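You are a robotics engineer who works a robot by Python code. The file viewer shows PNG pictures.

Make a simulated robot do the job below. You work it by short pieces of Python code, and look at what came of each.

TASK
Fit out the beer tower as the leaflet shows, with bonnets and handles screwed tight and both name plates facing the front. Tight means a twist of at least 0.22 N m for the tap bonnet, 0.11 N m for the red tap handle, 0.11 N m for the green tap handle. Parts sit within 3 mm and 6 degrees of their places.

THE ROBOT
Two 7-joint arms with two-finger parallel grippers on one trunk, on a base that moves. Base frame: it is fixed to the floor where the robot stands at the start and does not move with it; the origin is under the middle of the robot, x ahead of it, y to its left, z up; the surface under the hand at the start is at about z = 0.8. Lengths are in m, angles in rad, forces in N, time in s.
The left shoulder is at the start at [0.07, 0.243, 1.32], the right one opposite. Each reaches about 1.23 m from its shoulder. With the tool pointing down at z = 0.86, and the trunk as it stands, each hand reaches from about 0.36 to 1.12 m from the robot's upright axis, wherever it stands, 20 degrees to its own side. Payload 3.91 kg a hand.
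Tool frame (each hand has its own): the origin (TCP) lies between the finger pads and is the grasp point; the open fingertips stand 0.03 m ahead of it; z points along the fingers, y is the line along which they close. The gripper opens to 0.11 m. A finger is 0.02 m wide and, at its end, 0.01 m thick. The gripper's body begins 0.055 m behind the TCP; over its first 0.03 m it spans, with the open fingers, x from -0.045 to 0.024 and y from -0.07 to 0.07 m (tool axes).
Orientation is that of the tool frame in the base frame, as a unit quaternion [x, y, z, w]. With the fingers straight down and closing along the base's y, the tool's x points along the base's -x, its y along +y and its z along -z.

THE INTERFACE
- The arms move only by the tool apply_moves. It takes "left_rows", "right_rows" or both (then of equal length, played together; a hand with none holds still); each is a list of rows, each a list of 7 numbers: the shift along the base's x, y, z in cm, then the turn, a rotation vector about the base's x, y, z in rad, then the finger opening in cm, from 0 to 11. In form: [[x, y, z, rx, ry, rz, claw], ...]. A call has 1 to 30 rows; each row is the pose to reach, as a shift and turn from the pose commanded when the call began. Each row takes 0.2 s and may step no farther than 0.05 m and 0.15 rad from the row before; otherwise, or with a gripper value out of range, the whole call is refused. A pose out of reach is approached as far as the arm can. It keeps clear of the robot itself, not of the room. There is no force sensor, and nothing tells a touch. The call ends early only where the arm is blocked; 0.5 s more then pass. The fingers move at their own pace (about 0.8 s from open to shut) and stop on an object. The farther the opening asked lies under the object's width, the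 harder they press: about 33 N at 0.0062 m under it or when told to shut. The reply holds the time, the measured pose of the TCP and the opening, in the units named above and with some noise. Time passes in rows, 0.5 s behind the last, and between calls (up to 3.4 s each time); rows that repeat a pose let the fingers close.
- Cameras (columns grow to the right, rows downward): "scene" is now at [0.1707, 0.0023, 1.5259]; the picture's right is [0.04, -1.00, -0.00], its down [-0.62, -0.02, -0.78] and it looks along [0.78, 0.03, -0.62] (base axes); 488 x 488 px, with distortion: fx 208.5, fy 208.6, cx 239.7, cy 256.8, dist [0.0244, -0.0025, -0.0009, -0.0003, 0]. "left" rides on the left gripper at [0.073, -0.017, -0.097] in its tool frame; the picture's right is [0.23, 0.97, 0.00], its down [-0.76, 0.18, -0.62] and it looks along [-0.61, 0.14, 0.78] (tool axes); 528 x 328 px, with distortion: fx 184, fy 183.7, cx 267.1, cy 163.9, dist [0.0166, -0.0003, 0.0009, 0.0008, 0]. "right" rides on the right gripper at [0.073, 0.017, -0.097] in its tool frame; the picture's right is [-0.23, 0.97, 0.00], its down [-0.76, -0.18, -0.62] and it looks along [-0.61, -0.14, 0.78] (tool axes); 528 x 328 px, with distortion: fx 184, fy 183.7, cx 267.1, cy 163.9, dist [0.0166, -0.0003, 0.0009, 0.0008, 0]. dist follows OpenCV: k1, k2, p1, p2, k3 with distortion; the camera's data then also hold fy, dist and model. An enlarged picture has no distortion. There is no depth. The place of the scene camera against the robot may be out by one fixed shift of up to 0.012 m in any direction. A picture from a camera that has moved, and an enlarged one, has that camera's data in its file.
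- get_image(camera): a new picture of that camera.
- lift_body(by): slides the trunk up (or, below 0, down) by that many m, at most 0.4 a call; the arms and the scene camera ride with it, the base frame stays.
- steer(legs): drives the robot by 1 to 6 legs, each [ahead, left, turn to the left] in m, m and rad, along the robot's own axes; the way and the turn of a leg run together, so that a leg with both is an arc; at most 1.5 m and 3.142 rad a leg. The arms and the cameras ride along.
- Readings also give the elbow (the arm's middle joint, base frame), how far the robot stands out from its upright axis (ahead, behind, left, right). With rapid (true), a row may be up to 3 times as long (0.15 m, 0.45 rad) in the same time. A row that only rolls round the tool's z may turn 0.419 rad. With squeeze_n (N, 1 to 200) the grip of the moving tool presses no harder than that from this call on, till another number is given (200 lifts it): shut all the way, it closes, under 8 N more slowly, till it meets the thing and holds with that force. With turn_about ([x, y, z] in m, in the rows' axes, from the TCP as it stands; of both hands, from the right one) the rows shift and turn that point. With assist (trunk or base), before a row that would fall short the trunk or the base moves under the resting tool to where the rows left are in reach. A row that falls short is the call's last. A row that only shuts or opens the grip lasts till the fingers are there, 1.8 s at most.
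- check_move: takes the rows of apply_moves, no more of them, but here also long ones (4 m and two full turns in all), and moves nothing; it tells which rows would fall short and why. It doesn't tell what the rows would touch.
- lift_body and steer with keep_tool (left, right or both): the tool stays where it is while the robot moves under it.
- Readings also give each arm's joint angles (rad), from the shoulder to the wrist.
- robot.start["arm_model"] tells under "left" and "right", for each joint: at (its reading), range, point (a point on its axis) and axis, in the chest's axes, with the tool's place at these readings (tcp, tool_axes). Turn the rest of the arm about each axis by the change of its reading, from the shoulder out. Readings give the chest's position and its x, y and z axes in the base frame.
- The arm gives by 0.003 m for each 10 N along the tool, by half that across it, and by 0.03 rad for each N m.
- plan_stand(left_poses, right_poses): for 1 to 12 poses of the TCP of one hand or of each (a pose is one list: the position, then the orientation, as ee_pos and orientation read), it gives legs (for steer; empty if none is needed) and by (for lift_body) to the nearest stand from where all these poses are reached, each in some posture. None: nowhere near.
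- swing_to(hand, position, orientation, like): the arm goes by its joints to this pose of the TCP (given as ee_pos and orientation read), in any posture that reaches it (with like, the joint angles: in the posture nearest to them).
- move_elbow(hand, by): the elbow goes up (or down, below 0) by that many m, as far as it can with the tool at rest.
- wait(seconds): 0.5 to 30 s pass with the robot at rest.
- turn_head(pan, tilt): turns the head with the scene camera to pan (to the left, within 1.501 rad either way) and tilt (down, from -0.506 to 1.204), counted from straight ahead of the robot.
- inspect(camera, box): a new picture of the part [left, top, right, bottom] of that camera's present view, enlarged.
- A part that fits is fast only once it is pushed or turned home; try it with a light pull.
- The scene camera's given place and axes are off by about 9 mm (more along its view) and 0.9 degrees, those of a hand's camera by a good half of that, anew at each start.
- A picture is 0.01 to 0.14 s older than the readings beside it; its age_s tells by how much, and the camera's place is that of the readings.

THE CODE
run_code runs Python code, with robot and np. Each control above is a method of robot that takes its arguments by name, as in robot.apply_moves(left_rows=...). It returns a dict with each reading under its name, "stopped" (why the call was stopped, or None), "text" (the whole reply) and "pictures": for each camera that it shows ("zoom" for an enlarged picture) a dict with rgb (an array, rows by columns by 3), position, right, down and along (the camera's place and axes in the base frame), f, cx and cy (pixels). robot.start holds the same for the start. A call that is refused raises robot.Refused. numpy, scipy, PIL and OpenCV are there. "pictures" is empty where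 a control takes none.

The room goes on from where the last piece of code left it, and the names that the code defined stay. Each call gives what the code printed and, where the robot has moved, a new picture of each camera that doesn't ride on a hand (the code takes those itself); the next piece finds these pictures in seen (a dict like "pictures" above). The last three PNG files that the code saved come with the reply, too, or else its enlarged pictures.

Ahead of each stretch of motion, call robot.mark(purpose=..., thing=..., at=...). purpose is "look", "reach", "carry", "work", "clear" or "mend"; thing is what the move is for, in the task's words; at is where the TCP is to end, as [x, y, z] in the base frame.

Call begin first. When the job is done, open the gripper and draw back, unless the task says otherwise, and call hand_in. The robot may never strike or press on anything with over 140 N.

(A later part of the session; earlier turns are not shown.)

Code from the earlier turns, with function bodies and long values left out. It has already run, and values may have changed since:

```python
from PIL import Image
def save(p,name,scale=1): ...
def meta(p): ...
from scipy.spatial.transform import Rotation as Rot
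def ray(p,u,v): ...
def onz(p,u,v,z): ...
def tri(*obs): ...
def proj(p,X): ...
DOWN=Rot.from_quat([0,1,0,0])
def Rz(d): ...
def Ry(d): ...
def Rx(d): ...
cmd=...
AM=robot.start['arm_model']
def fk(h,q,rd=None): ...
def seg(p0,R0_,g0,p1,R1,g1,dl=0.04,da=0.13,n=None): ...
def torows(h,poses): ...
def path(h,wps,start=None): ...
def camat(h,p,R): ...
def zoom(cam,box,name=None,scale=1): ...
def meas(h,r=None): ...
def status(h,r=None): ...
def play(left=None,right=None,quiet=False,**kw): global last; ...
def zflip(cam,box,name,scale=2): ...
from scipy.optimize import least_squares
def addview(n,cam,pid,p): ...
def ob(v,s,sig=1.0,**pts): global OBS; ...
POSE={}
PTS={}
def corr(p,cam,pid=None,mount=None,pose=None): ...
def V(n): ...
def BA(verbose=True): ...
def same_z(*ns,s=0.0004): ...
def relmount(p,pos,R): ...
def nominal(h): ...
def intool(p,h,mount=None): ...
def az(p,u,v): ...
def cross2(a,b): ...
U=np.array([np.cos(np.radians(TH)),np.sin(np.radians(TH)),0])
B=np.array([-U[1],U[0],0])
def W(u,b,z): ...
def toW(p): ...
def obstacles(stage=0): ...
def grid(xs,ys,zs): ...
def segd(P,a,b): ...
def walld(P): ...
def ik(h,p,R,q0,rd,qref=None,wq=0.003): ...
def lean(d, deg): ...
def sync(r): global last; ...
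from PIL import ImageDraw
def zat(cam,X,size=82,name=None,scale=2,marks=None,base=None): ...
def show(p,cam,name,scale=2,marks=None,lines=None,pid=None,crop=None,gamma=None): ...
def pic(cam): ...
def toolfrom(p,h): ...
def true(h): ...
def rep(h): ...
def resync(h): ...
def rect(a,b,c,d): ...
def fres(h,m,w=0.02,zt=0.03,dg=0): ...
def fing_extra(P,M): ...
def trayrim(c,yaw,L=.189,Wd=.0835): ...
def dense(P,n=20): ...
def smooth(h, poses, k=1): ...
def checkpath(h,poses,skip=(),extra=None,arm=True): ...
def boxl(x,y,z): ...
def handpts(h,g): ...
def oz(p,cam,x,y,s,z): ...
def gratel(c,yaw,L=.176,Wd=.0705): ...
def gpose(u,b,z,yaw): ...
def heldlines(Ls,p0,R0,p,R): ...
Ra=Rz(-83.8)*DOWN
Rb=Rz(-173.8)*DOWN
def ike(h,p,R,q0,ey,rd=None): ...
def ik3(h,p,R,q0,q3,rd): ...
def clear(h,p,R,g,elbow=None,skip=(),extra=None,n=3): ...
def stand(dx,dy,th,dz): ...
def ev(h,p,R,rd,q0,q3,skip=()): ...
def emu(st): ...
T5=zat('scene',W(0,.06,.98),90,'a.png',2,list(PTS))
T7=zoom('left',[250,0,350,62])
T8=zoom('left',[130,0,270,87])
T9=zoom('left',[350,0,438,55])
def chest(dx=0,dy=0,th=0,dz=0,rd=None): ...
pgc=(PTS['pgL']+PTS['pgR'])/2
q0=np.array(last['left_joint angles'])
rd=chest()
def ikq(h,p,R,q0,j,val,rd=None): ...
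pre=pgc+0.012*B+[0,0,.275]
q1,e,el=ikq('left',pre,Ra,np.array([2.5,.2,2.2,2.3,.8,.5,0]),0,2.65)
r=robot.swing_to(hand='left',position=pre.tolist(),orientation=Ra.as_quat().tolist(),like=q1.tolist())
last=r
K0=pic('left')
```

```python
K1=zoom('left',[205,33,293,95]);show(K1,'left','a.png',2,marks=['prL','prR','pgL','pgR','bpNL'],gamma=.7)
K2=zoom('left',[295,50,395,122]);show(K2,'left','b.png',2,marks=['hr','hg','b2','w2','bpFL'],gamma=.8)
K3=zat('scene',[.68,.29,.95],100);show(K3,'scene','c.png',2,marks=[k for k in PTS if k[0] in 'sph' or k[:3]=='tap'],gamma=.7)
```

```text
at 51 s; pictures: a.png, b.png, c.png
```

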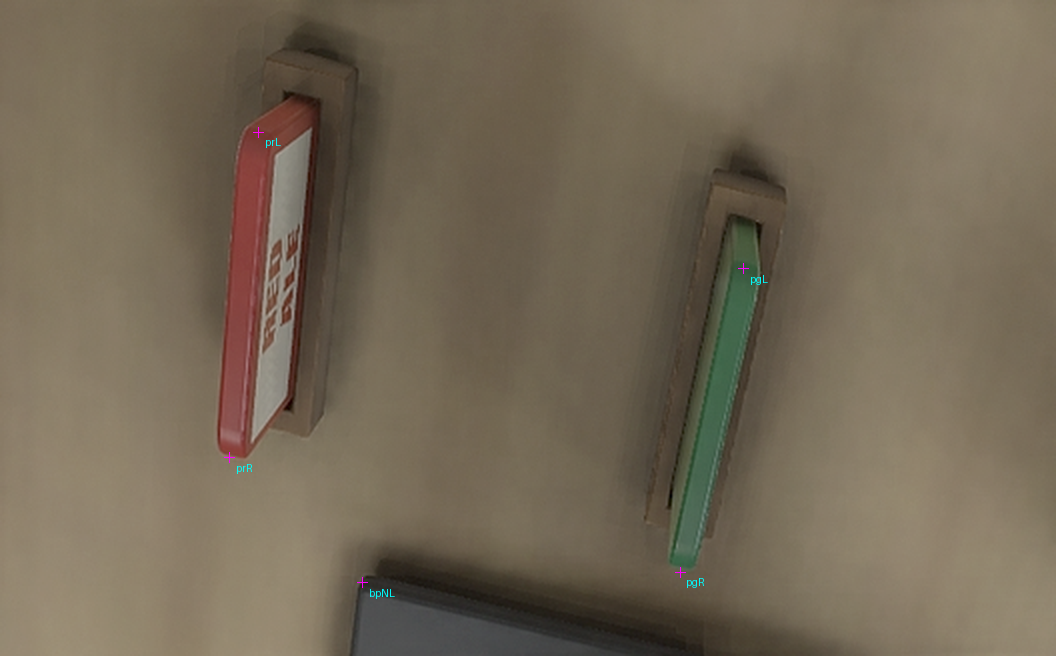

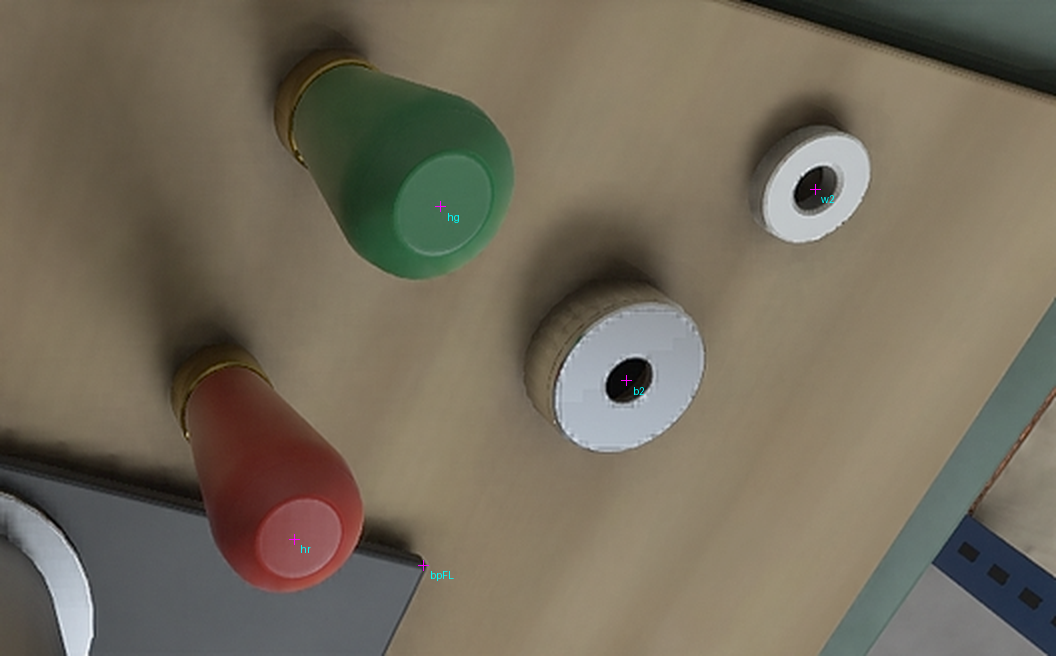

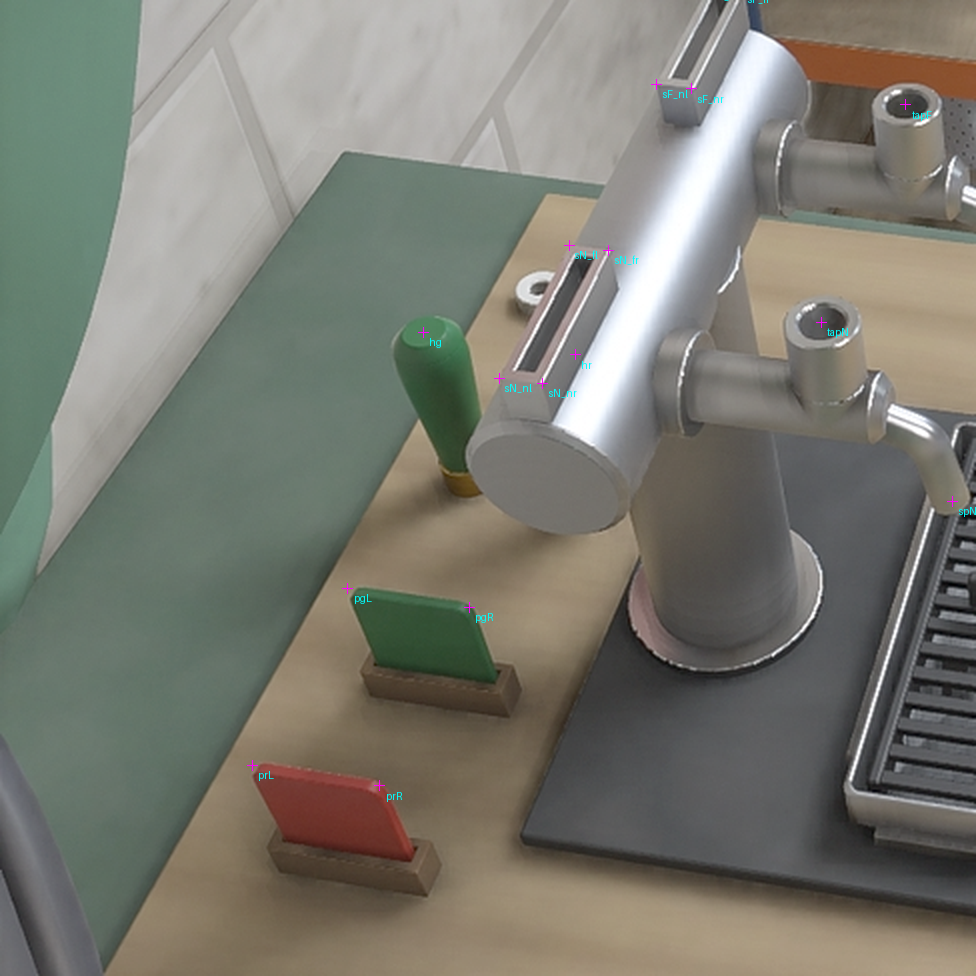

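```python
addview('K1','left','l3',K1);addview('K2','left','l3',K2);addview('K3','scene','s6',K3)
ob('K1',2,2,bpNL=(364,581));ob('K1',2,3,prL=(256,136),prR=(231,460),pgL=(744,268),pgR=(682,571))
ob('K2',2,1.3,hg=(443,204),hr=(298,538),b2=(629,379),w2=(816,188),bpFL=(425,565))
ob('K3',2,1,hg=(425,332),tapF=(907,105),tapN=(823,323),sN_nl=(499,378),sN_nr=(542,383),sN_fl=(570,246),sN_fr=(609,251),sF_nl=(657,85),sF_nr=(691,89),bpNL=(522,834))
BA(verbose=['prL','prR','pgL','pgR','hr','hg'])
prc=(PTS['prL']+PTS['prR'])/2;pgc=(PTS['pgL']+PTS['pgR'])/2
slotN=np.mean([PTS['sN_'+k] for k in('fl','fr','nl','nr')],0);slotF=np.mean([PTS['sF_'+k] for k in('fl','fr','nl','nr')],0)
print(toW(prc),toW(pgc),toW(slotN),toW(slotF))
pg=pgc+[0,0,.008]
wp=[dict(p=pg+.008*B+[0,0,.10],R=Ra,g=3.0),dict(p=pg+[0,0,.045],g=2.5,dl=.03),dict(p=pg+[0,0,.032],n=1)]
ps=smooth('left',path('left',wp));checkpath('left',ps+[(pg,Ra,2.5)],skip=['pg'])
t=robot.check_move(left_rows=torows('left',ps+[(pg,Ra,2.5)]))['text'];print(t)
if t.startswith('every'):
    r=play(left=ps);rep('left')
def platel(c,yaw,w=.048,h=.06,t=.005):
    R=Rz(yaw);return [dense(np.array([c+R.apply([a*w/2,s*t/2,-z*h]) for a,z in[(1,1),(1,0),(-1,0),(-1,1),(1,1)]])) for s in(1,-1)]
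K4=zat('left',pgc-[0,0,.02],150);show(K4,'left','a.png',2,lines=platel(pgc,96.2),gamma=.7)
```

```text
rms 0.44461632265479095 bad [('ZR2', 'grNR', [2.3, 2.5])]
scene [ 1.9 -0.6 11.5] [-0.15 -0.18 -0.13] sd [1.4 1.8 1.6] [0.09 0.1  0.07]
left [-1.9 -1.3  7.6] [-0.36  0.17  0.02] sd [0.3 1.1 1.4] [0.09 0.09 0.07]
right [-5.6  2.   5.7] [ 0.53 -0.06 -0.1 ] sd [0.2 1.1 1.4] [0.07 0.07 0.06]
l0 [-0.5  0.6  0. ] [0.   0.01 0.03]
l1 [0.8 0.3 0.4] [ 0.02 -0.04  0.01]
l2 [-0.2  1.2 -0.6] [0.02 0.01 0.01]
l3 [-0.1 -0.2 -0.1] [-0.   -0.   -0.02]
r0 [0.9 0.1 0.2] [-0.02  0.01 -0.03]
r1 [-0.4 -0.3  0.1] [-0.01 -0.02 -0.01]
r2 [-0.7 -0.2  0.1] [-0.    0.01  0.04]
r3 [ 0.9 -0.8 -0.2] [-0.02  0.01  0.02]
r4 [-0.6 -0.5  0.1] [0.   0.01 0.02]
s0 [ 0.3 -0.  -0.1] [0.01 0.   0.01]
s1 [-0.2  0.  -0.1] [-0.01 -0.01 -0.01]
s2 [-0.1 -0.  -0. ] [-0.02 -0.01  0.01]
s3 [-0.  -0.1  0.1] [-0.    0.   -0.01]
s4 [ 0.1  0.  -0.1] [ 0.  0. -0.]
s5 [-0.   0.2  0. ] [0.01 0.01 0.  ]
s6 [-0.  -0.   0.1] [0.   0.   0.01]
hg [0.7803 0.3833 0.9061] [0.7 0.6 1.9]
hr [0.7877 0.3182 0.9043] [1.  0.9 2.7]
pgL [0.6717 0.3616 0.8775] [0.9 0.8 2.6]
pgR [0.6777 0.3129 0.8758] [1.  0.9 2.5]
prL [0.5934 0.3531 0.8761] [0.8 0.8 2.2]
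prR [0.5984 0.3045 0.876 ] [0.8 0.8 2.2]
[-0.1379  0.2216  0.8761] [-0.0586  0.2215  0.8766] [-0.0718  0.1194  1.0618] [0.0718 0.1196 1.0617]
rows 9 clear [(22, 'box', 'bar', 7), (31, 'flange', 'bar', 7), (33, 'ball', 'bar', 8), (39, 'box', 'col', 7), (53, 'body', 'bar', 4), (55, 'box', 'slotN', 4)] q_end [ 2.61  0.93  2.45  2.31  0.86 -0.28  0.21] elbow [0.66 0.45 1.56]
every row is in reach
t=53.5 left p=[0.6728 0.3369 0.9167] err_mm=[-1.8984 -0.3746  0.0681] rerr_deg=[-0.15 -0.17 -0.2 ] gap=0.0248 q=[2.674, 0.876, 2.405, 2.344, 0.906, -0.25, 0.164] stopped=None
left true [0.6726 0.3363 0.9155] true-cmd [-2.1 -0.9 -1.1] [-0.1  -0.22 -0.18] read-true [0.2 0.6 1.2] elbow [0.6336, 0.4445, 1.5993] [(12, 'tip', 'pg'), (22, 'box', 'bar'), (31, 'flange', 'bar')]
at 54 s; pictures: scene, a.png
```

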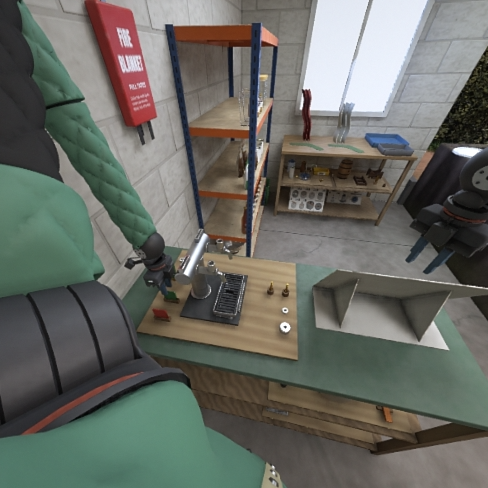

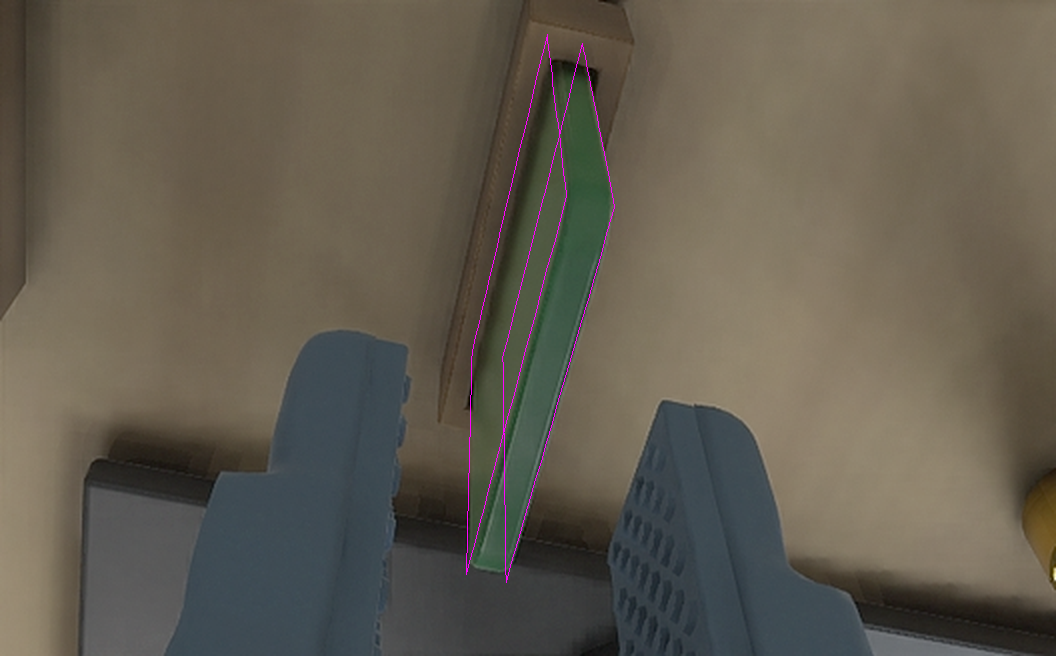

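```python
def checkpath(h,poses,skip=(),extra=None,arm=True,verbose=False):
    q=np.array(last[h+'_joint angles']);rd=chest();worst=[];wd=[]
    for i,(p,R,g) in enumerate(poses):
        el=None
        if arm:
            q,e,el=ik(h,p,R,q,rd);wd.append(walld(el[None])[0])
            if verbose: print(i,q.round(2),round(e,4),el.round(2))
        for c in clear(h,p,R,g,el,skip,extra): worst.append((*c,i))
    worst.sort();seen_=set();out=[]
    for w in worst:
        if w[1:3] not in seen_: seen_.add(w[1:3]);out.append(w)
    print('rows',len(poses),'clear',out[:6],'q_end',q.round(2),'elbow',None if el is None else el.round(2),'elbow-wall',np.round(min(wd),3) if wd else None)
def halfsync(h,k=0.7):
    p,R=true(h);c=cmd[h];c['p']=c['p']+k*(p-c['p']);c['R']=Rot.from_rotvec(k*(R*c['R'].inv()).as_rotvec())*c['R']
halfsync('left')
r=play(left=path('left',[dict(p=pg+[0,0,.008],R=Ra,n=2),dict(p=pg,n=1),dict(n=1),dict(g=0,n=1)]));p0,R0_=rep('left')
K5=zat('left',pgc-[0,0,.02],170);show(K5,'left','a.png',2,lines=platel(pgc,96.2),gamma=.7)
heldp=[(R0_.inv().apply(np.concatenate(platel(pgc,96.2))[::5]-p0),0,'held')]
wp=[dict(p=pg+[0,0,.03],dl=.015),dict(p=pg+.01*B+[0,0,.12]),dict(p=pg+.008*B+.03*U+[0,0,.25],R=Rz(-95)*DOWN),dict(p=slotF+.02*B+[0,0,.095],R=Rz(-165)*DOWN),dict(p=slotF+[0,0,.082],R=Rb,n=2)]
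ps=smooth('left',path('left',wp));checkpath('left',ps,skip=['pg'],extra=heldp,verbose=True)
print(robot.check_move(left_rows=torows('left',ps))['text'])
```

```text
t=55.0 left p=[0.6742 0.3374 0.8847] err_mm=[-0.4984  0.1254  0.0681] rerr_deg=[-0.24 -0.09 -0.2 ] gap=0.0039 q=[2.63, 0.949, 2.447, 2.307, 0.874, -0.295, 0.173] stopped=None
left true [0.6748 0.3354 0.8836] true-cmd [ 0.1 -1.9 -1. ] [-0.3  -0.07 -0.13] read-true [-0.6  2.   1.1] elbow [0.6434, 0.466, 1.5632] [(-1, 'tip', 'pg'), (16, 'finger', 'pg'), (30, 'flange', 'bar')]
0 [ 2.64  0.89  2.43  2.33  0.9  -0.26  0.17] 0.0 [0.65 0.45 1.58]
1 [ 2.65  0.84  2.41  2.35  0.92 -0.23  0.17] 0.0 [0.65 0.43 1.6 ]
2 [ 2.66  0.76  2.38  2.37  0.94 -0.16  0.17] 0.0 [0.65 0.4  1.63]
3 [ 2.67  0.66  2.34  2.39  0.96 -0.07  0.17] 0.0 [0.64 0.36 1.66]
4 [2.66 0.56 2.31 2.4  0.97 0.03 0.19] 0.0 [0.64 0.31 1.69]
5 [2.64 0.45 2.27 2.41 0.94 0.14 0.2 ] 0.0 [0.64 0.26 1.72]
6 [2.63 0.35 2.24 2.4  0.89 0.25 0.21] 0.0 [0.63 0.21 1.74]
7 [2.63 0.26 2.2  2.39 0.84 0.35 0.22] 0.0 [0.62 0.17 1.75]
8 [2.64 0.2  2.18 2.38 0.8  0.43 0.23] 0.0 [0.61 0.14 1.76]
9 [2.65 0.18 2.19 2.37 0.75 0.44 0.18] 0.0 [0.6  0.13 1.77]
10 [2.65 0.18 2.22 2.35 0.7  0.45 0.13] 0.0 [0.6  0.13 1.77]
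11 [2.66 0.17 2.24 2.34 0.66 0.45 0.07] 0.0 [0.6  0.13 1.77]
12 [2.66 0.17 2.27 2.32 0.62 0.45 0.02] 0.0 [0.59 0.13 1.77]
13 [ 2.67  0.17  2.3   2.31  0.57  0.45 -0.04] 0.0 [0.59 0.13 1.77]
14 [ 2.67  0.17  2.32  2.29  0.52  0.46 -0.09] 0.0 [0.59 0.13 1.77]
15 [ 2.68  0.18  2.35  2.27  0.48  0.46 -0.15] 0.0 [0.59 0.13 1.77]
16 [ 2.68  0.18  2.37  2.26  0.43  0.47 -0.21] 0.0 [0.59 0.13 1.77]
17 [ 2.68  0.19  2.4   2.24  0.39  0.47 -0.26] 0.0 [0.59 0.13 1.77]
18 [ 2.69  0.19  2.43  2.23  0.34  0.47 -0.32] 0.0 [0.59 0.14 1.77]
19 [ 2.69  0.2   2.45  2.22  0.32  0.46 -0.36] 0.0 [0.59 0.14 1.77]
20 [ 2.68  0.21  2.48  2.23  0.29  0.44 -0.39] 0.0 [0.59 0.14 1.77]
rows 21 clear [(11, 'held', 'slotF', 20), (21, 'held', 'bar', 20), (23, 'box', 'bar', 1), (31, 'flange', 'bar', 0), (39, 'box', 'col', 0), (49, 'held', 'bodyF', 20)] q_end [ 2.68  0.21  2.48  2.23  0.29  0.44 -0.39] elbow [0.59 0.14 1.77] elbow-wall 0.13
every row is in reach
at 55 s; pictures: scene, a.png
```

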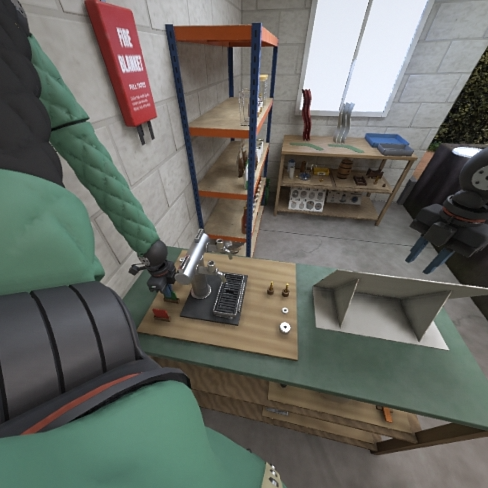

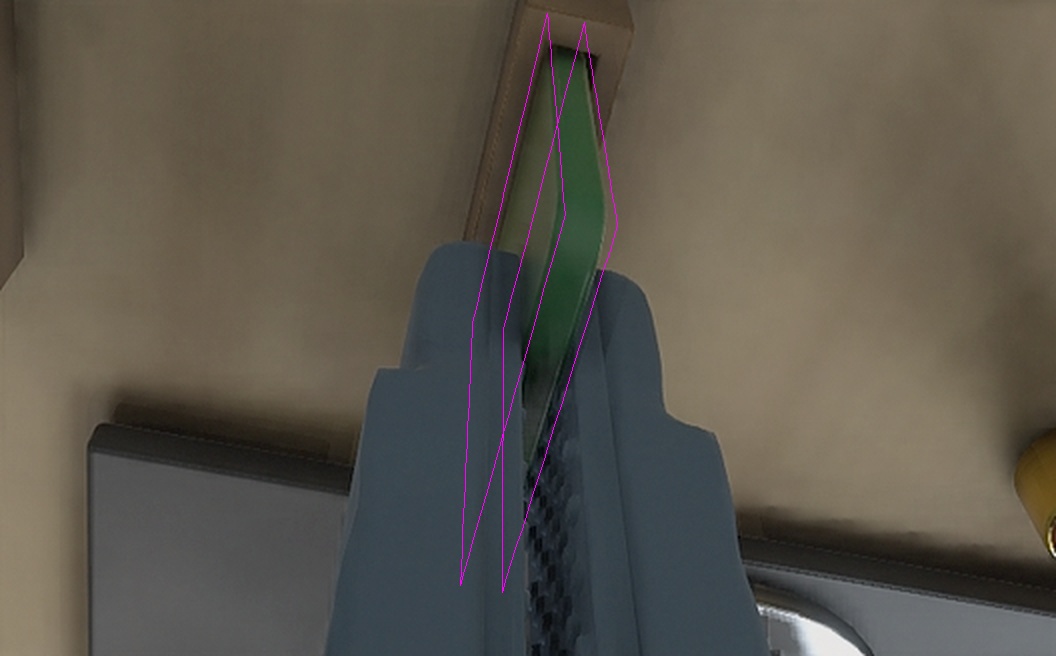

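```python
PGt=R0_.inv().apply(pgc-p0);print(PGt)
robot.mark(purpose='carry',thing='green name plate',at=(slotF+[0,0,.055]).tolist())
r=play(left=ps);p,R=rep('left')
def slotl(c,L=.060,w=.0135,Li=.053,wi=.0065): return [dense(trayrim(c,6.2,L,w)),dense(trayrim(c,6.2,Li,wi))]
pc=p+R.apply([PGt[0],0,PGt[2]]);print(toW(pc))
K6=zat('left',slotF+[0,0,.015],130);show(K6,'left','a.png',2,lines=platel(pc,6.2)+slotl(slotF),gamma=.7)
K7=zat('scene',slotF+[0,0,.015],82);show(K7,'scene','b.png',2,lines=platel(pc,6.2)+slotl(slotF),marks=['tapF','tapN'],gamma=.7)
```

```text
[0.0019 0.0001 0.007 ]
t=59.8 left p=[0.816  0.2521 1.1444] err_mm=[0.6538 2.0354 0.7164] rerr_deg=[-0.12  0.11 -0.36] gap=0.0039 q=[2.669, 0.204, 2.461, 2.225, 0.36, 0.447, -0.471] stopped=None
left true [0.8171 0.2517 1.1436] true-cmd [ 1.7  1.6 -0.1] [-0.07  0.11 -0.24] read-true [-1.1  0.4  0.8] elbow [0.5898, 0.1347, 1.7763] [(50, 'tip', 'slotF'), (60, 'tip', 'bar'), (84, 'tip', 'bodyF')]
[0.0756 0.121  1.1366]
at 60 s; pictures: scene, a.png, b.png
```

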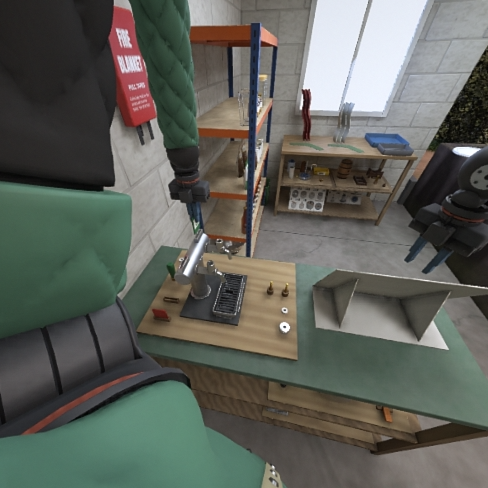

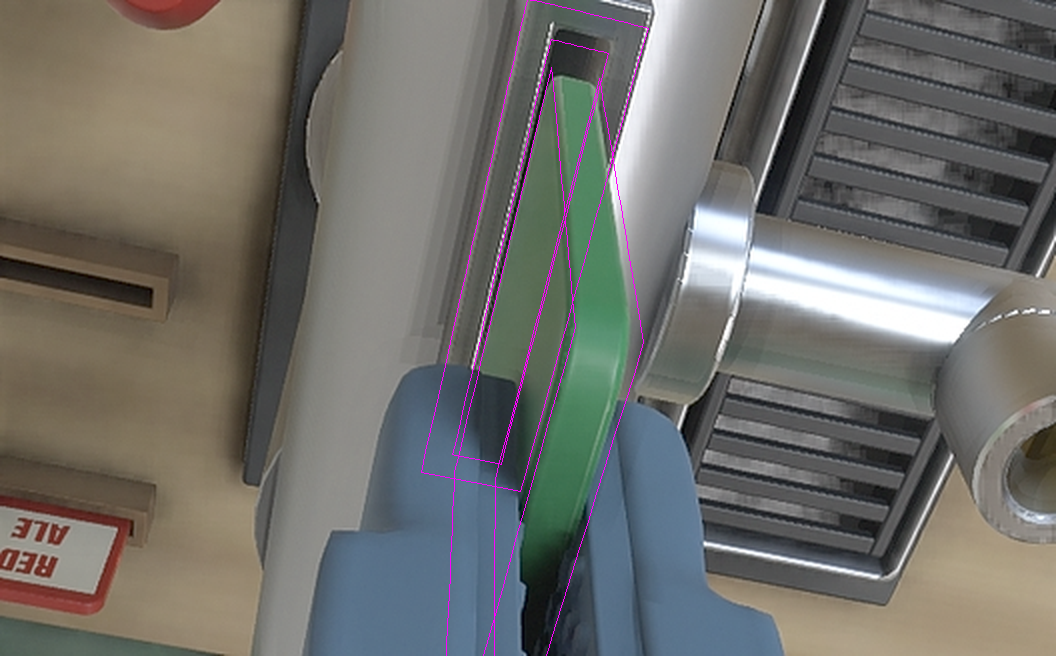

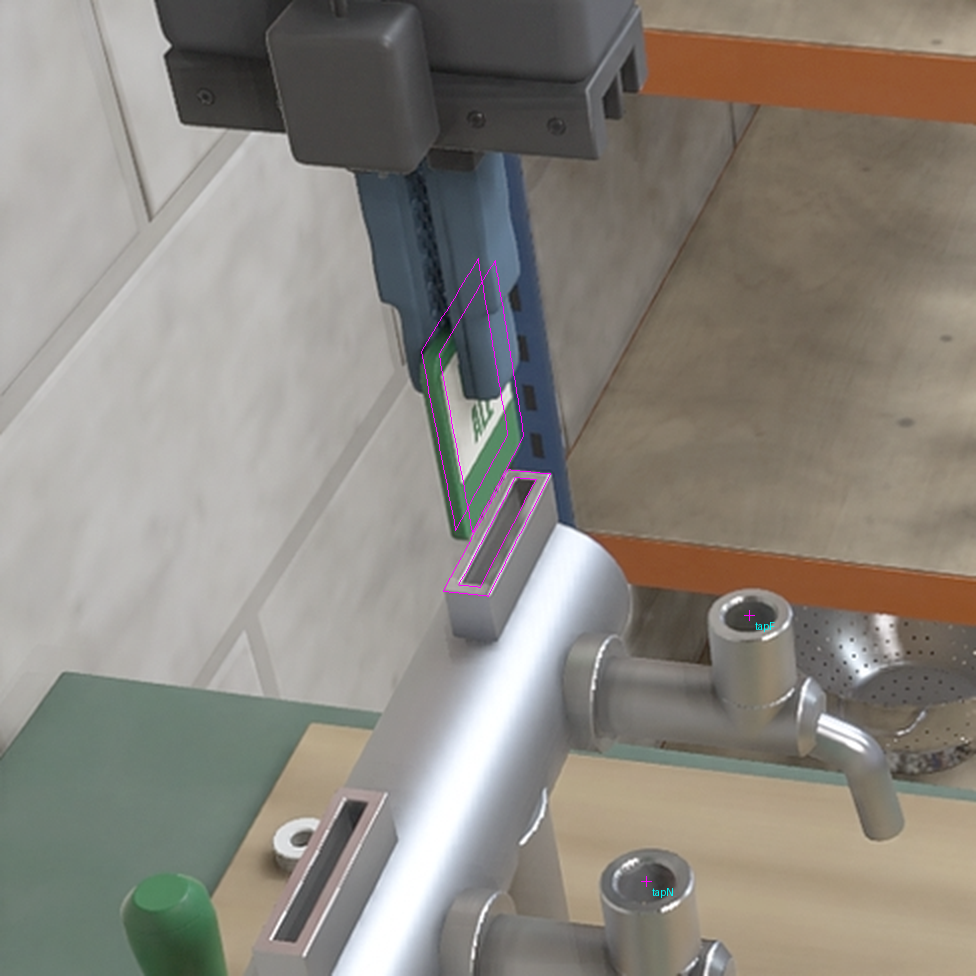

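```python
def crop(p,name,box,s=6,gamma=.7,grid_=True,lines=None,cam=None,pid=None,marks=None):
    # box in picture pixels; ticks give picture pixels
    a=(255*(p['rgb']/255.)**gamma).astype(np.uint8);l,t,r,b=box
    im=Image.fromarray(a).crop(box).resize(((r-l)*s,(b-t)*s),Image.BICUBIC);d=ImageDraw.Draw(im)
    if grid_:
        for x in range((l//10+1)*10,r,10): X=(x-l+.5)*s;d.line([X,0,X,6],fill=(255,255,0));d.text((X-8,7),str(x),fill=(255,255,0))
        for y in range((t//10+1)*10,b,10): Y=(y-t+.5)*s;d.line([0,Y,6,Y],fill=(255,255,0));d.text((8,Y-5),str(y),fill=(255,255,0))
    if cam:
        q=corr(p,cam,pid)
        for L in lines or []: d.line([tuple(a) for a in (proj(q,L)-[l,t]+.5)*s-.5],fill=(255,0,255))
        for X in marks or []:
            x,y=((proj(q,X)-[l,t]+.5)*s-.5)[0];d.line([x-5,y,x+5,y],fill=(255,0,0));d.line([x,y-5,x,y+5],fill=(255,0,0))
    im.save(name)
    return lambda x,y:((x+.5)/s-.5+l,(y+.5)/s-.5+t)
ca=crop(K7,'a.png',(190,155,300,325),6)
K8=zoom('left',[235,35,345,140]);cb=crop(K8,'b.png',(170,0,380,328),3)
```

```text
at 60 s; pictures: a.png, b.png
```

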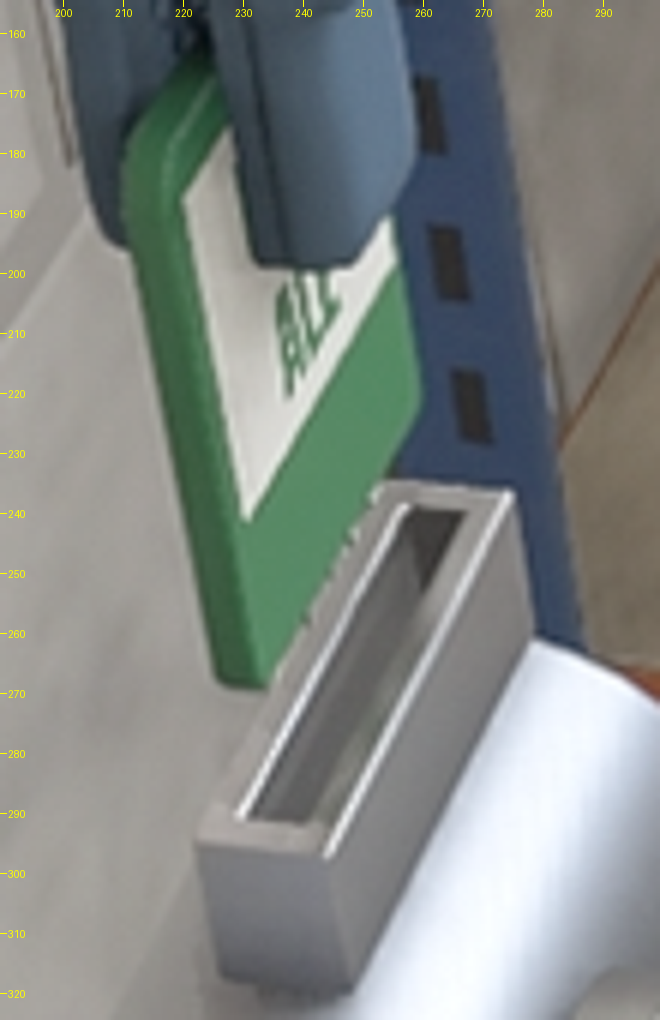

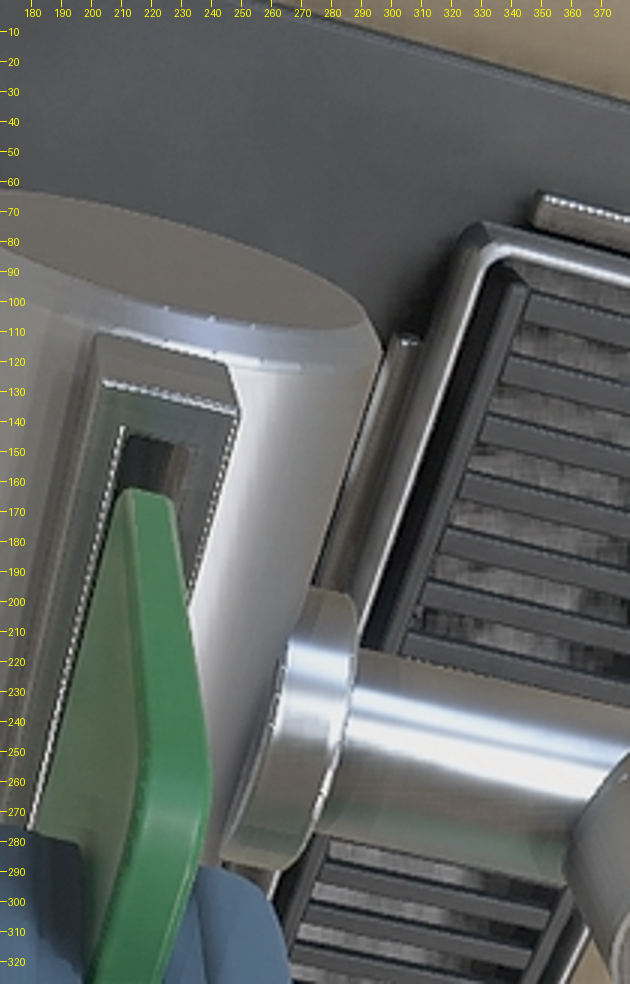

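```python
def obc(v,cf,sig,**pts): ob(v,1,sig,**{k:cf(*xy) for k,xy in pts.items()})
addview('K7','scene','s7',K7);addview('K8','left','l4',K8);addview('K6','left','l4',K6)
obc('K7',ca,.6,sF_fl=(384,480),sF_fr=(515,491),sF_nr=(328,858),sF_nl=(195,845),iF_fl=(405,506),iF_fr=(466,512),gp_ff=(424,400))
ob('K7',2,1,tapF=(750,614),tapN=(647,881))
obc('K8',cb,1,sF_fl=(102,381),sF_fr=(240,412),iF_fl=(126,432),iF_fr=(196,447),gp_ff=(174,498),rFl=(538,204),rbF=(404,340))
BA(verbose=[])
for n in['iF_fl','iF_fr','gp_ff','sF_fl','sF_fr','sF_nl','sF_nr']: print(n,toW(PTS[n]))
print(POSE['l4'],POSE['s7'])
zb=PTS['gp_ff'][2]
for xy in[(268,690),(216,686)]: print(toW(onz(V('K7'),*ca(*xy),zb)))
for xy in[(304,824),(243,820)]: print(toW(onz(V('K7'),*ca(*xy),PTS['sF_nr'][2])))
print(toW(onz(V('K8'),*cb(119,487),zb)))
```

```text
rms 0.45025080406541157 bad [('ZR2', 'grNR', [2.3, 2.5])]
scene [ 1.9 -1.1 11.6] [-0.13 -0.17 -0.1 ] sd [1.3 1.8 1.5] [0.09 0.09 0.07]
left [-1.9 -1.1  7.2] [-0.45  0.2   0.04] sd [0.2 1.1 1.4] [0.07 0.08 0.06]
right [-5.6  2.4  5.2] [ 0.52 -0.09 -0.09] sd [0.2 1.1 1.4] [0.07 0.07 0.06]
iF_fl [0.0977 0.1228 1.0625]
iF_fr [0.0979 0.1162 1.0625]
gp_ff [0.0969 0.1186 1.0765]
sF_fl [0.1017 0.126  1.0626]
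sF_fr [0.1017 0.1129 1.0625]
sF_nl [0.0424 0.1258 1.0624]
sF_nr [0.0422 0.1128 1.0624]
[-0.0016 -0.      0.0002 -0.0005  0.0011 -0.0002] [-0.      0.0001 -0.      0.0001  0.0001 -0.0001]
[0.049  0.1187 1.0765]
[0.0488 0.1238 1.0765]
[0.0468 0.1165 1.0624]
[0.0464 0.1225 1.0624]
[0.0967 0.1236 1.0765]
at 60 s; pictures: none, as the robot has not moved
```

```python
def nudge(h,d,n=3,dR=None,**k):
    c=cmd[h];w=dict(p=c['p']+np.array(d),n=n)
    if dR is not None: w['R']=dR*c['R']
    return play(**{h:path(h,[w])},**k)
pa,_=true('left')
nudge('left',-0.001*U-0.0016*B-[0,0,.0115]);p,R=rep('left');print('moved',toW(p)-toW(pa))
K7=zat('scene',slotF+[0,0,.015],82);ca=crop(K7,'a.png',(190,155,300,325),6)
K8=zoom('left',[235,55,323,135]);cb=crop(K8,'b.png',(150,0,380,328),3)
```

```text
t=61.0 left p=[0.8153 0.2501 1.1333] err_mm=[0.7751 1.734  1.1164] rerr_deg=[-0.12  0.11 -0.24] gap=0.0039 q=[2.655, 0.216, 2.471, 2.227, 0.365, 0.424, -0.473] stopped=None
left true [0.8163 0.249  1.1331] true-cmd [1.8 0.6 0.9] [-0.1   0.21 -0.19] read-true [-1.   1.1  0.2] elbow [0.5975, 0.1363, 1.7695] [(39, 'tip', 'slotF'), (49, 'tip', 'bar'), (74, 'tip', 'bodyF')]
moved [-0.001  -0.0026 -0.0105]
at 61 s; pictures: scene, a.png, b.png
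```

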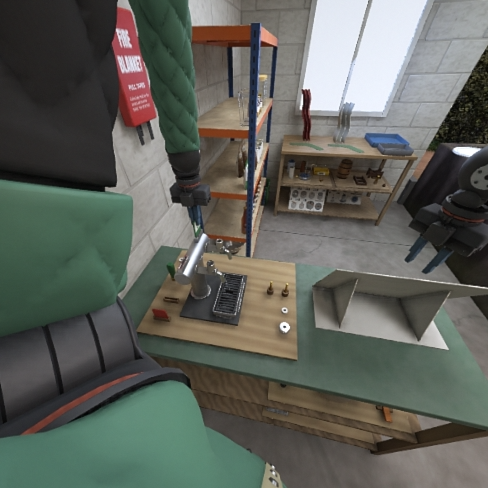

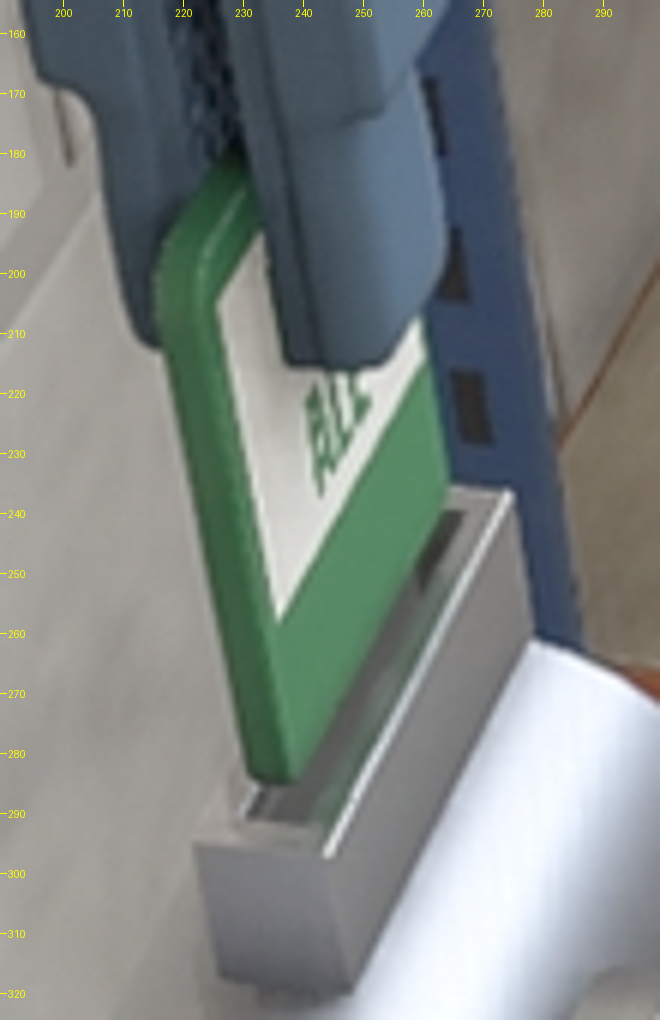

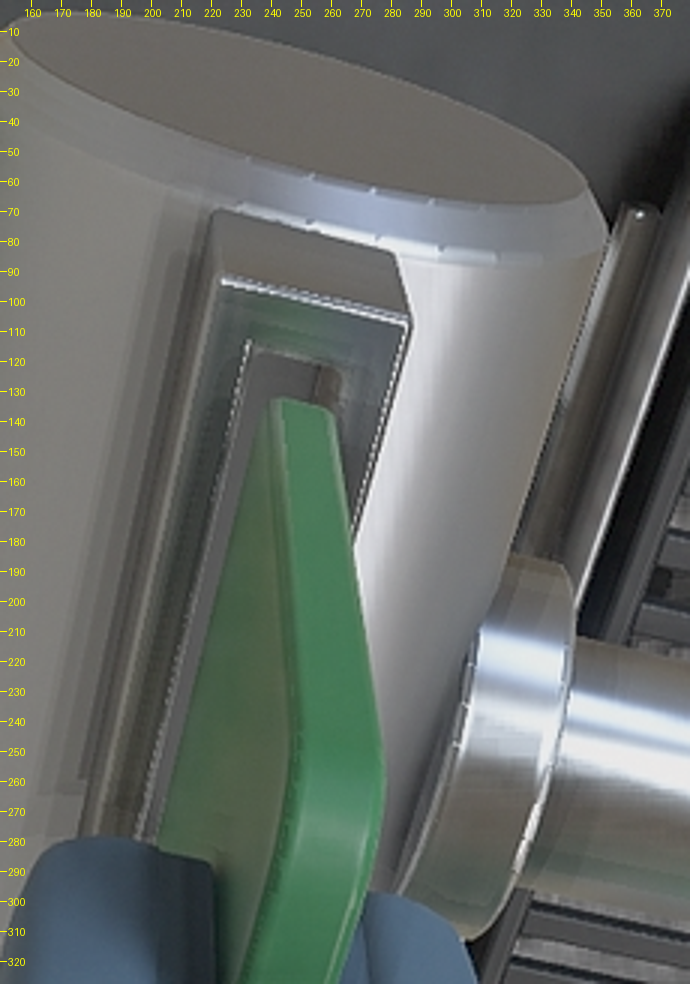

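```python
q8=corr(K8,'left');zs=PTS['sF_fr'][2]
for xy in[(268,397),(333,408)]: print(toW(onz(q8,*cb(*xy),zs+.0035)))
for xy in[(250,346),(345,366)]: print(toW(onz(q8,*cb(*xy),zs)))
q7=corr(K7,'scene')
for xy in[(297,785),(249,782)]: print(toW(onz(q7,*ca(*xy),zs+.0035)))
nudge('left',0.0003*B-[0,0,.010],n=3);p,R=rep('left')
K7=zat('scene',slotF+[0,0,.015],82);ca=crop(K7,'a.png',(190,155,300,325),6)
K8=zoom('left',[235,55,323,135]);cb=crop(K8,'b.png',(150,0,380,328),3)
```

```text
[0.0973 0.1205 1.066 ]
[0.0976 0.1161 1.066 ]
[0.0993 0.1222 1.0625]
[0.0995 0.1156 1.0625]
[0.0484 0.1169 1.066 ]
[0.0481 0.1216 1.066 ]
t=62.1 left p=[0.8143 0.2499 1.124 ] err_mm=[-0.1925  1.2358  1.8164] rerr_deg=[-0.11 -0.01 -0.24] gap=0.0039 q=[2.644, 0.23, 2.478, 2.229, 0.367, 0.401, -0.476] stopped=None
left true [0.8157 0.2489 1.1217] true-cmd [ 1.2  0.2 -0.5] [-0.1   0.15 -0.26] read-true [-1.4  1.   2.3] elbow [0.6045, 0.1449, 1.7642] [(28, 'tip', 'slotF'), (38, 'tip', 'bar'), (62, 'tip', 'bodyF')]
at 62 s; pictures: scene, a.png, b.png
```

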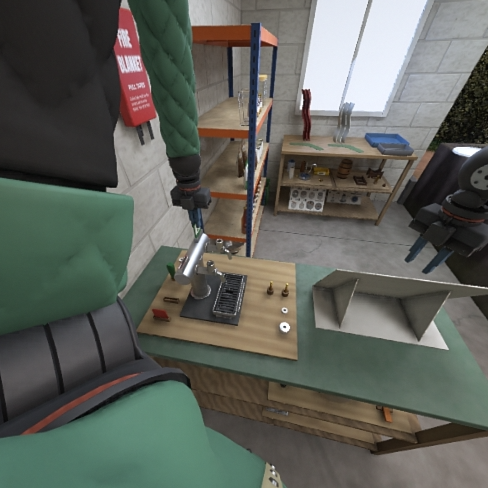

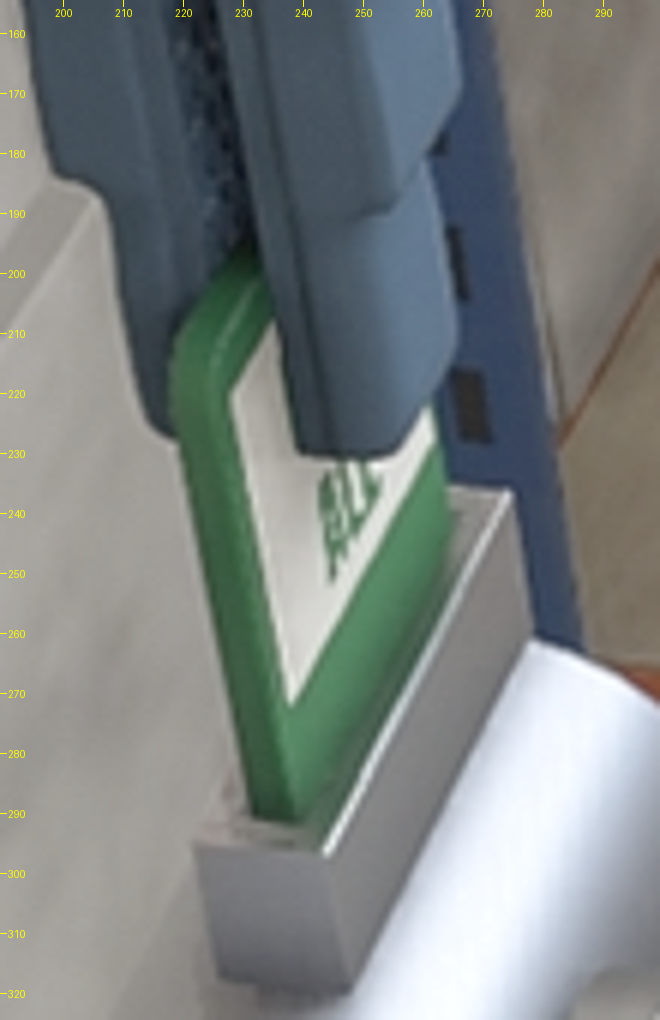

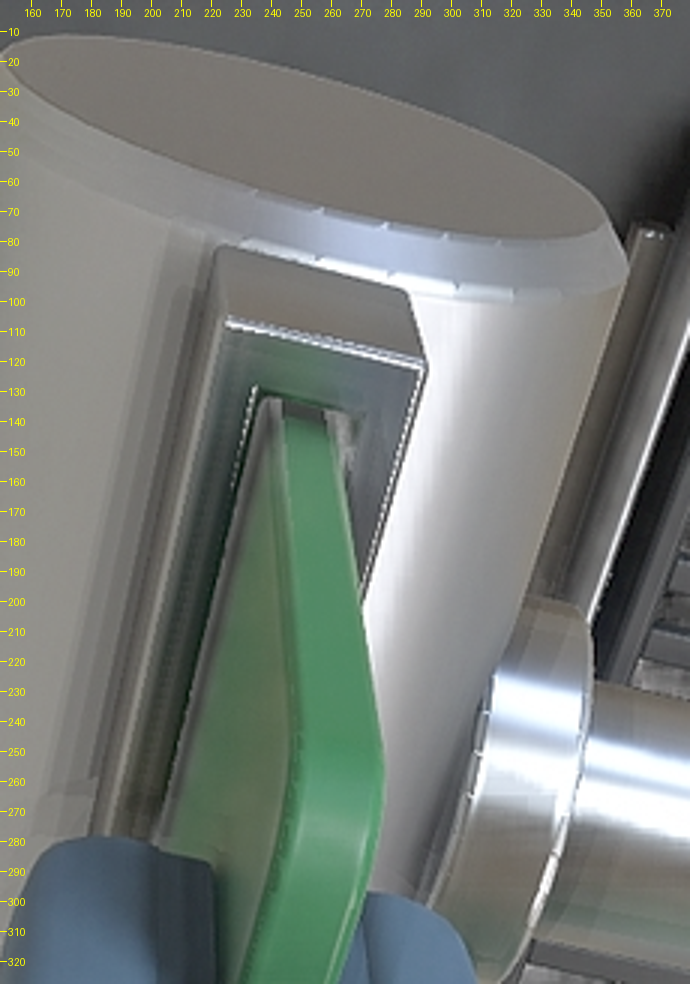

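```python
nudge('left',[0,0,-.009],n=3);p,R=rep('left')
K7=zat('scene',slotF+[0,0,.015],82);ca=crop(K7,'a.png',(190,155,300,325),6)
```

```text
t=62.8 left p=[0.8142 0.2497 1.1168] err_mm=[-0.2925  1.0358  3.6164] rerr_deg=[-0.11 -0.01 -0.24] gap=0.0039 q=[2.635, 0.243, 2.484, 2.229, 0.368, 0.389, -0.478] stopped=None
left true [0.8145 0.2497 1.1162] true-cmd [0. 1. 3.] [-0.11  0.05 -0.14] read-true [-0.3 -0.   0.6] elbow [0.6099, 0.1461, 1.761] [(22, 'tip', 'slotF'), (32, 'tip', 'bar'), (57, 'tip', 'bodyF')]
at 63 s; pictures: scene, a.png
```

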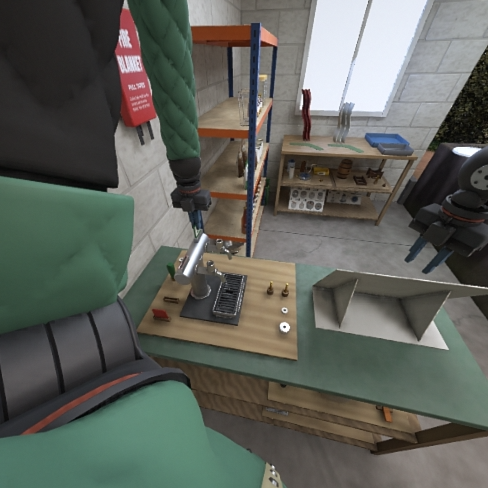

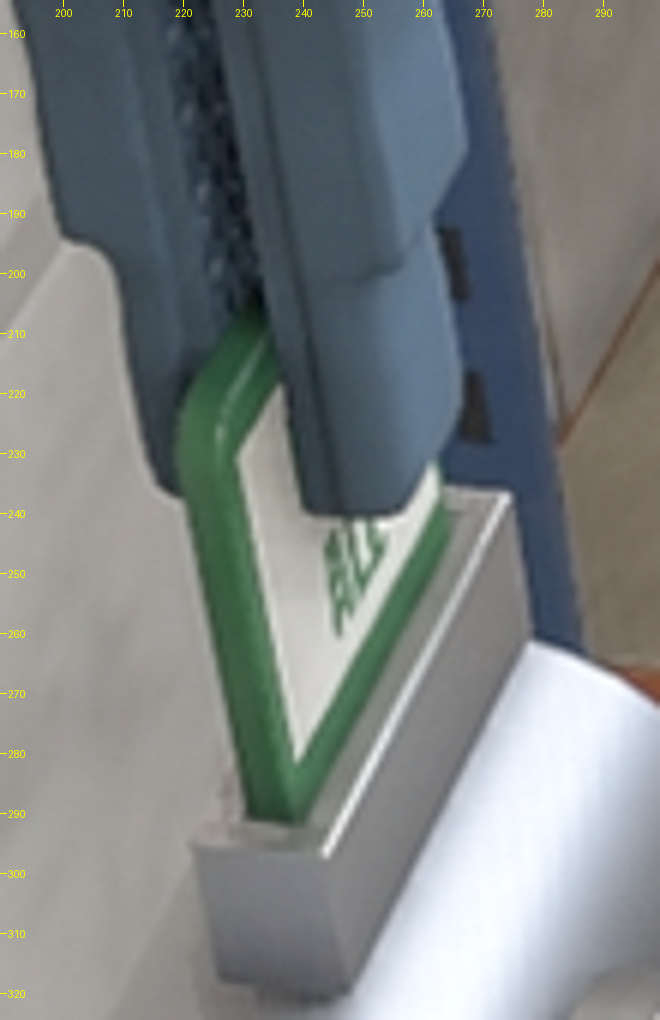

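```python
nudge('left',[0,0,-.004],n=2);p,R=rep('left')
K7=zat('scene',slotF+[0,0,.015],82);ca=crop(K7,'a.png',(190,155,300,325),6)
```

```text
t=63.4 left p=[0.8141 0.2495 1.1167] err_mm=[-0.3925  0.8358  7.5164] rerr_deg=[-0.   -0.   -0.24] gap=0.0039 q=[2.63, 0.243, 2.485, 2.225, 0.368, 0.389, -0.476] stopped=None
left true [0.8142 0.2492 1.1166] true-cmd [-0.3  0.5  7.4] [ 0.05  0.07 -0.24] read-true [-0.1  0.3  0.1] elbow [0.6082, 0.1462, 1.76] [(23, 'tip', 'slotF'), (33, 'tip', 'bar'), (58, 'tip', 'bodyF')]
at 63 s; pictures: scene, a.png
```

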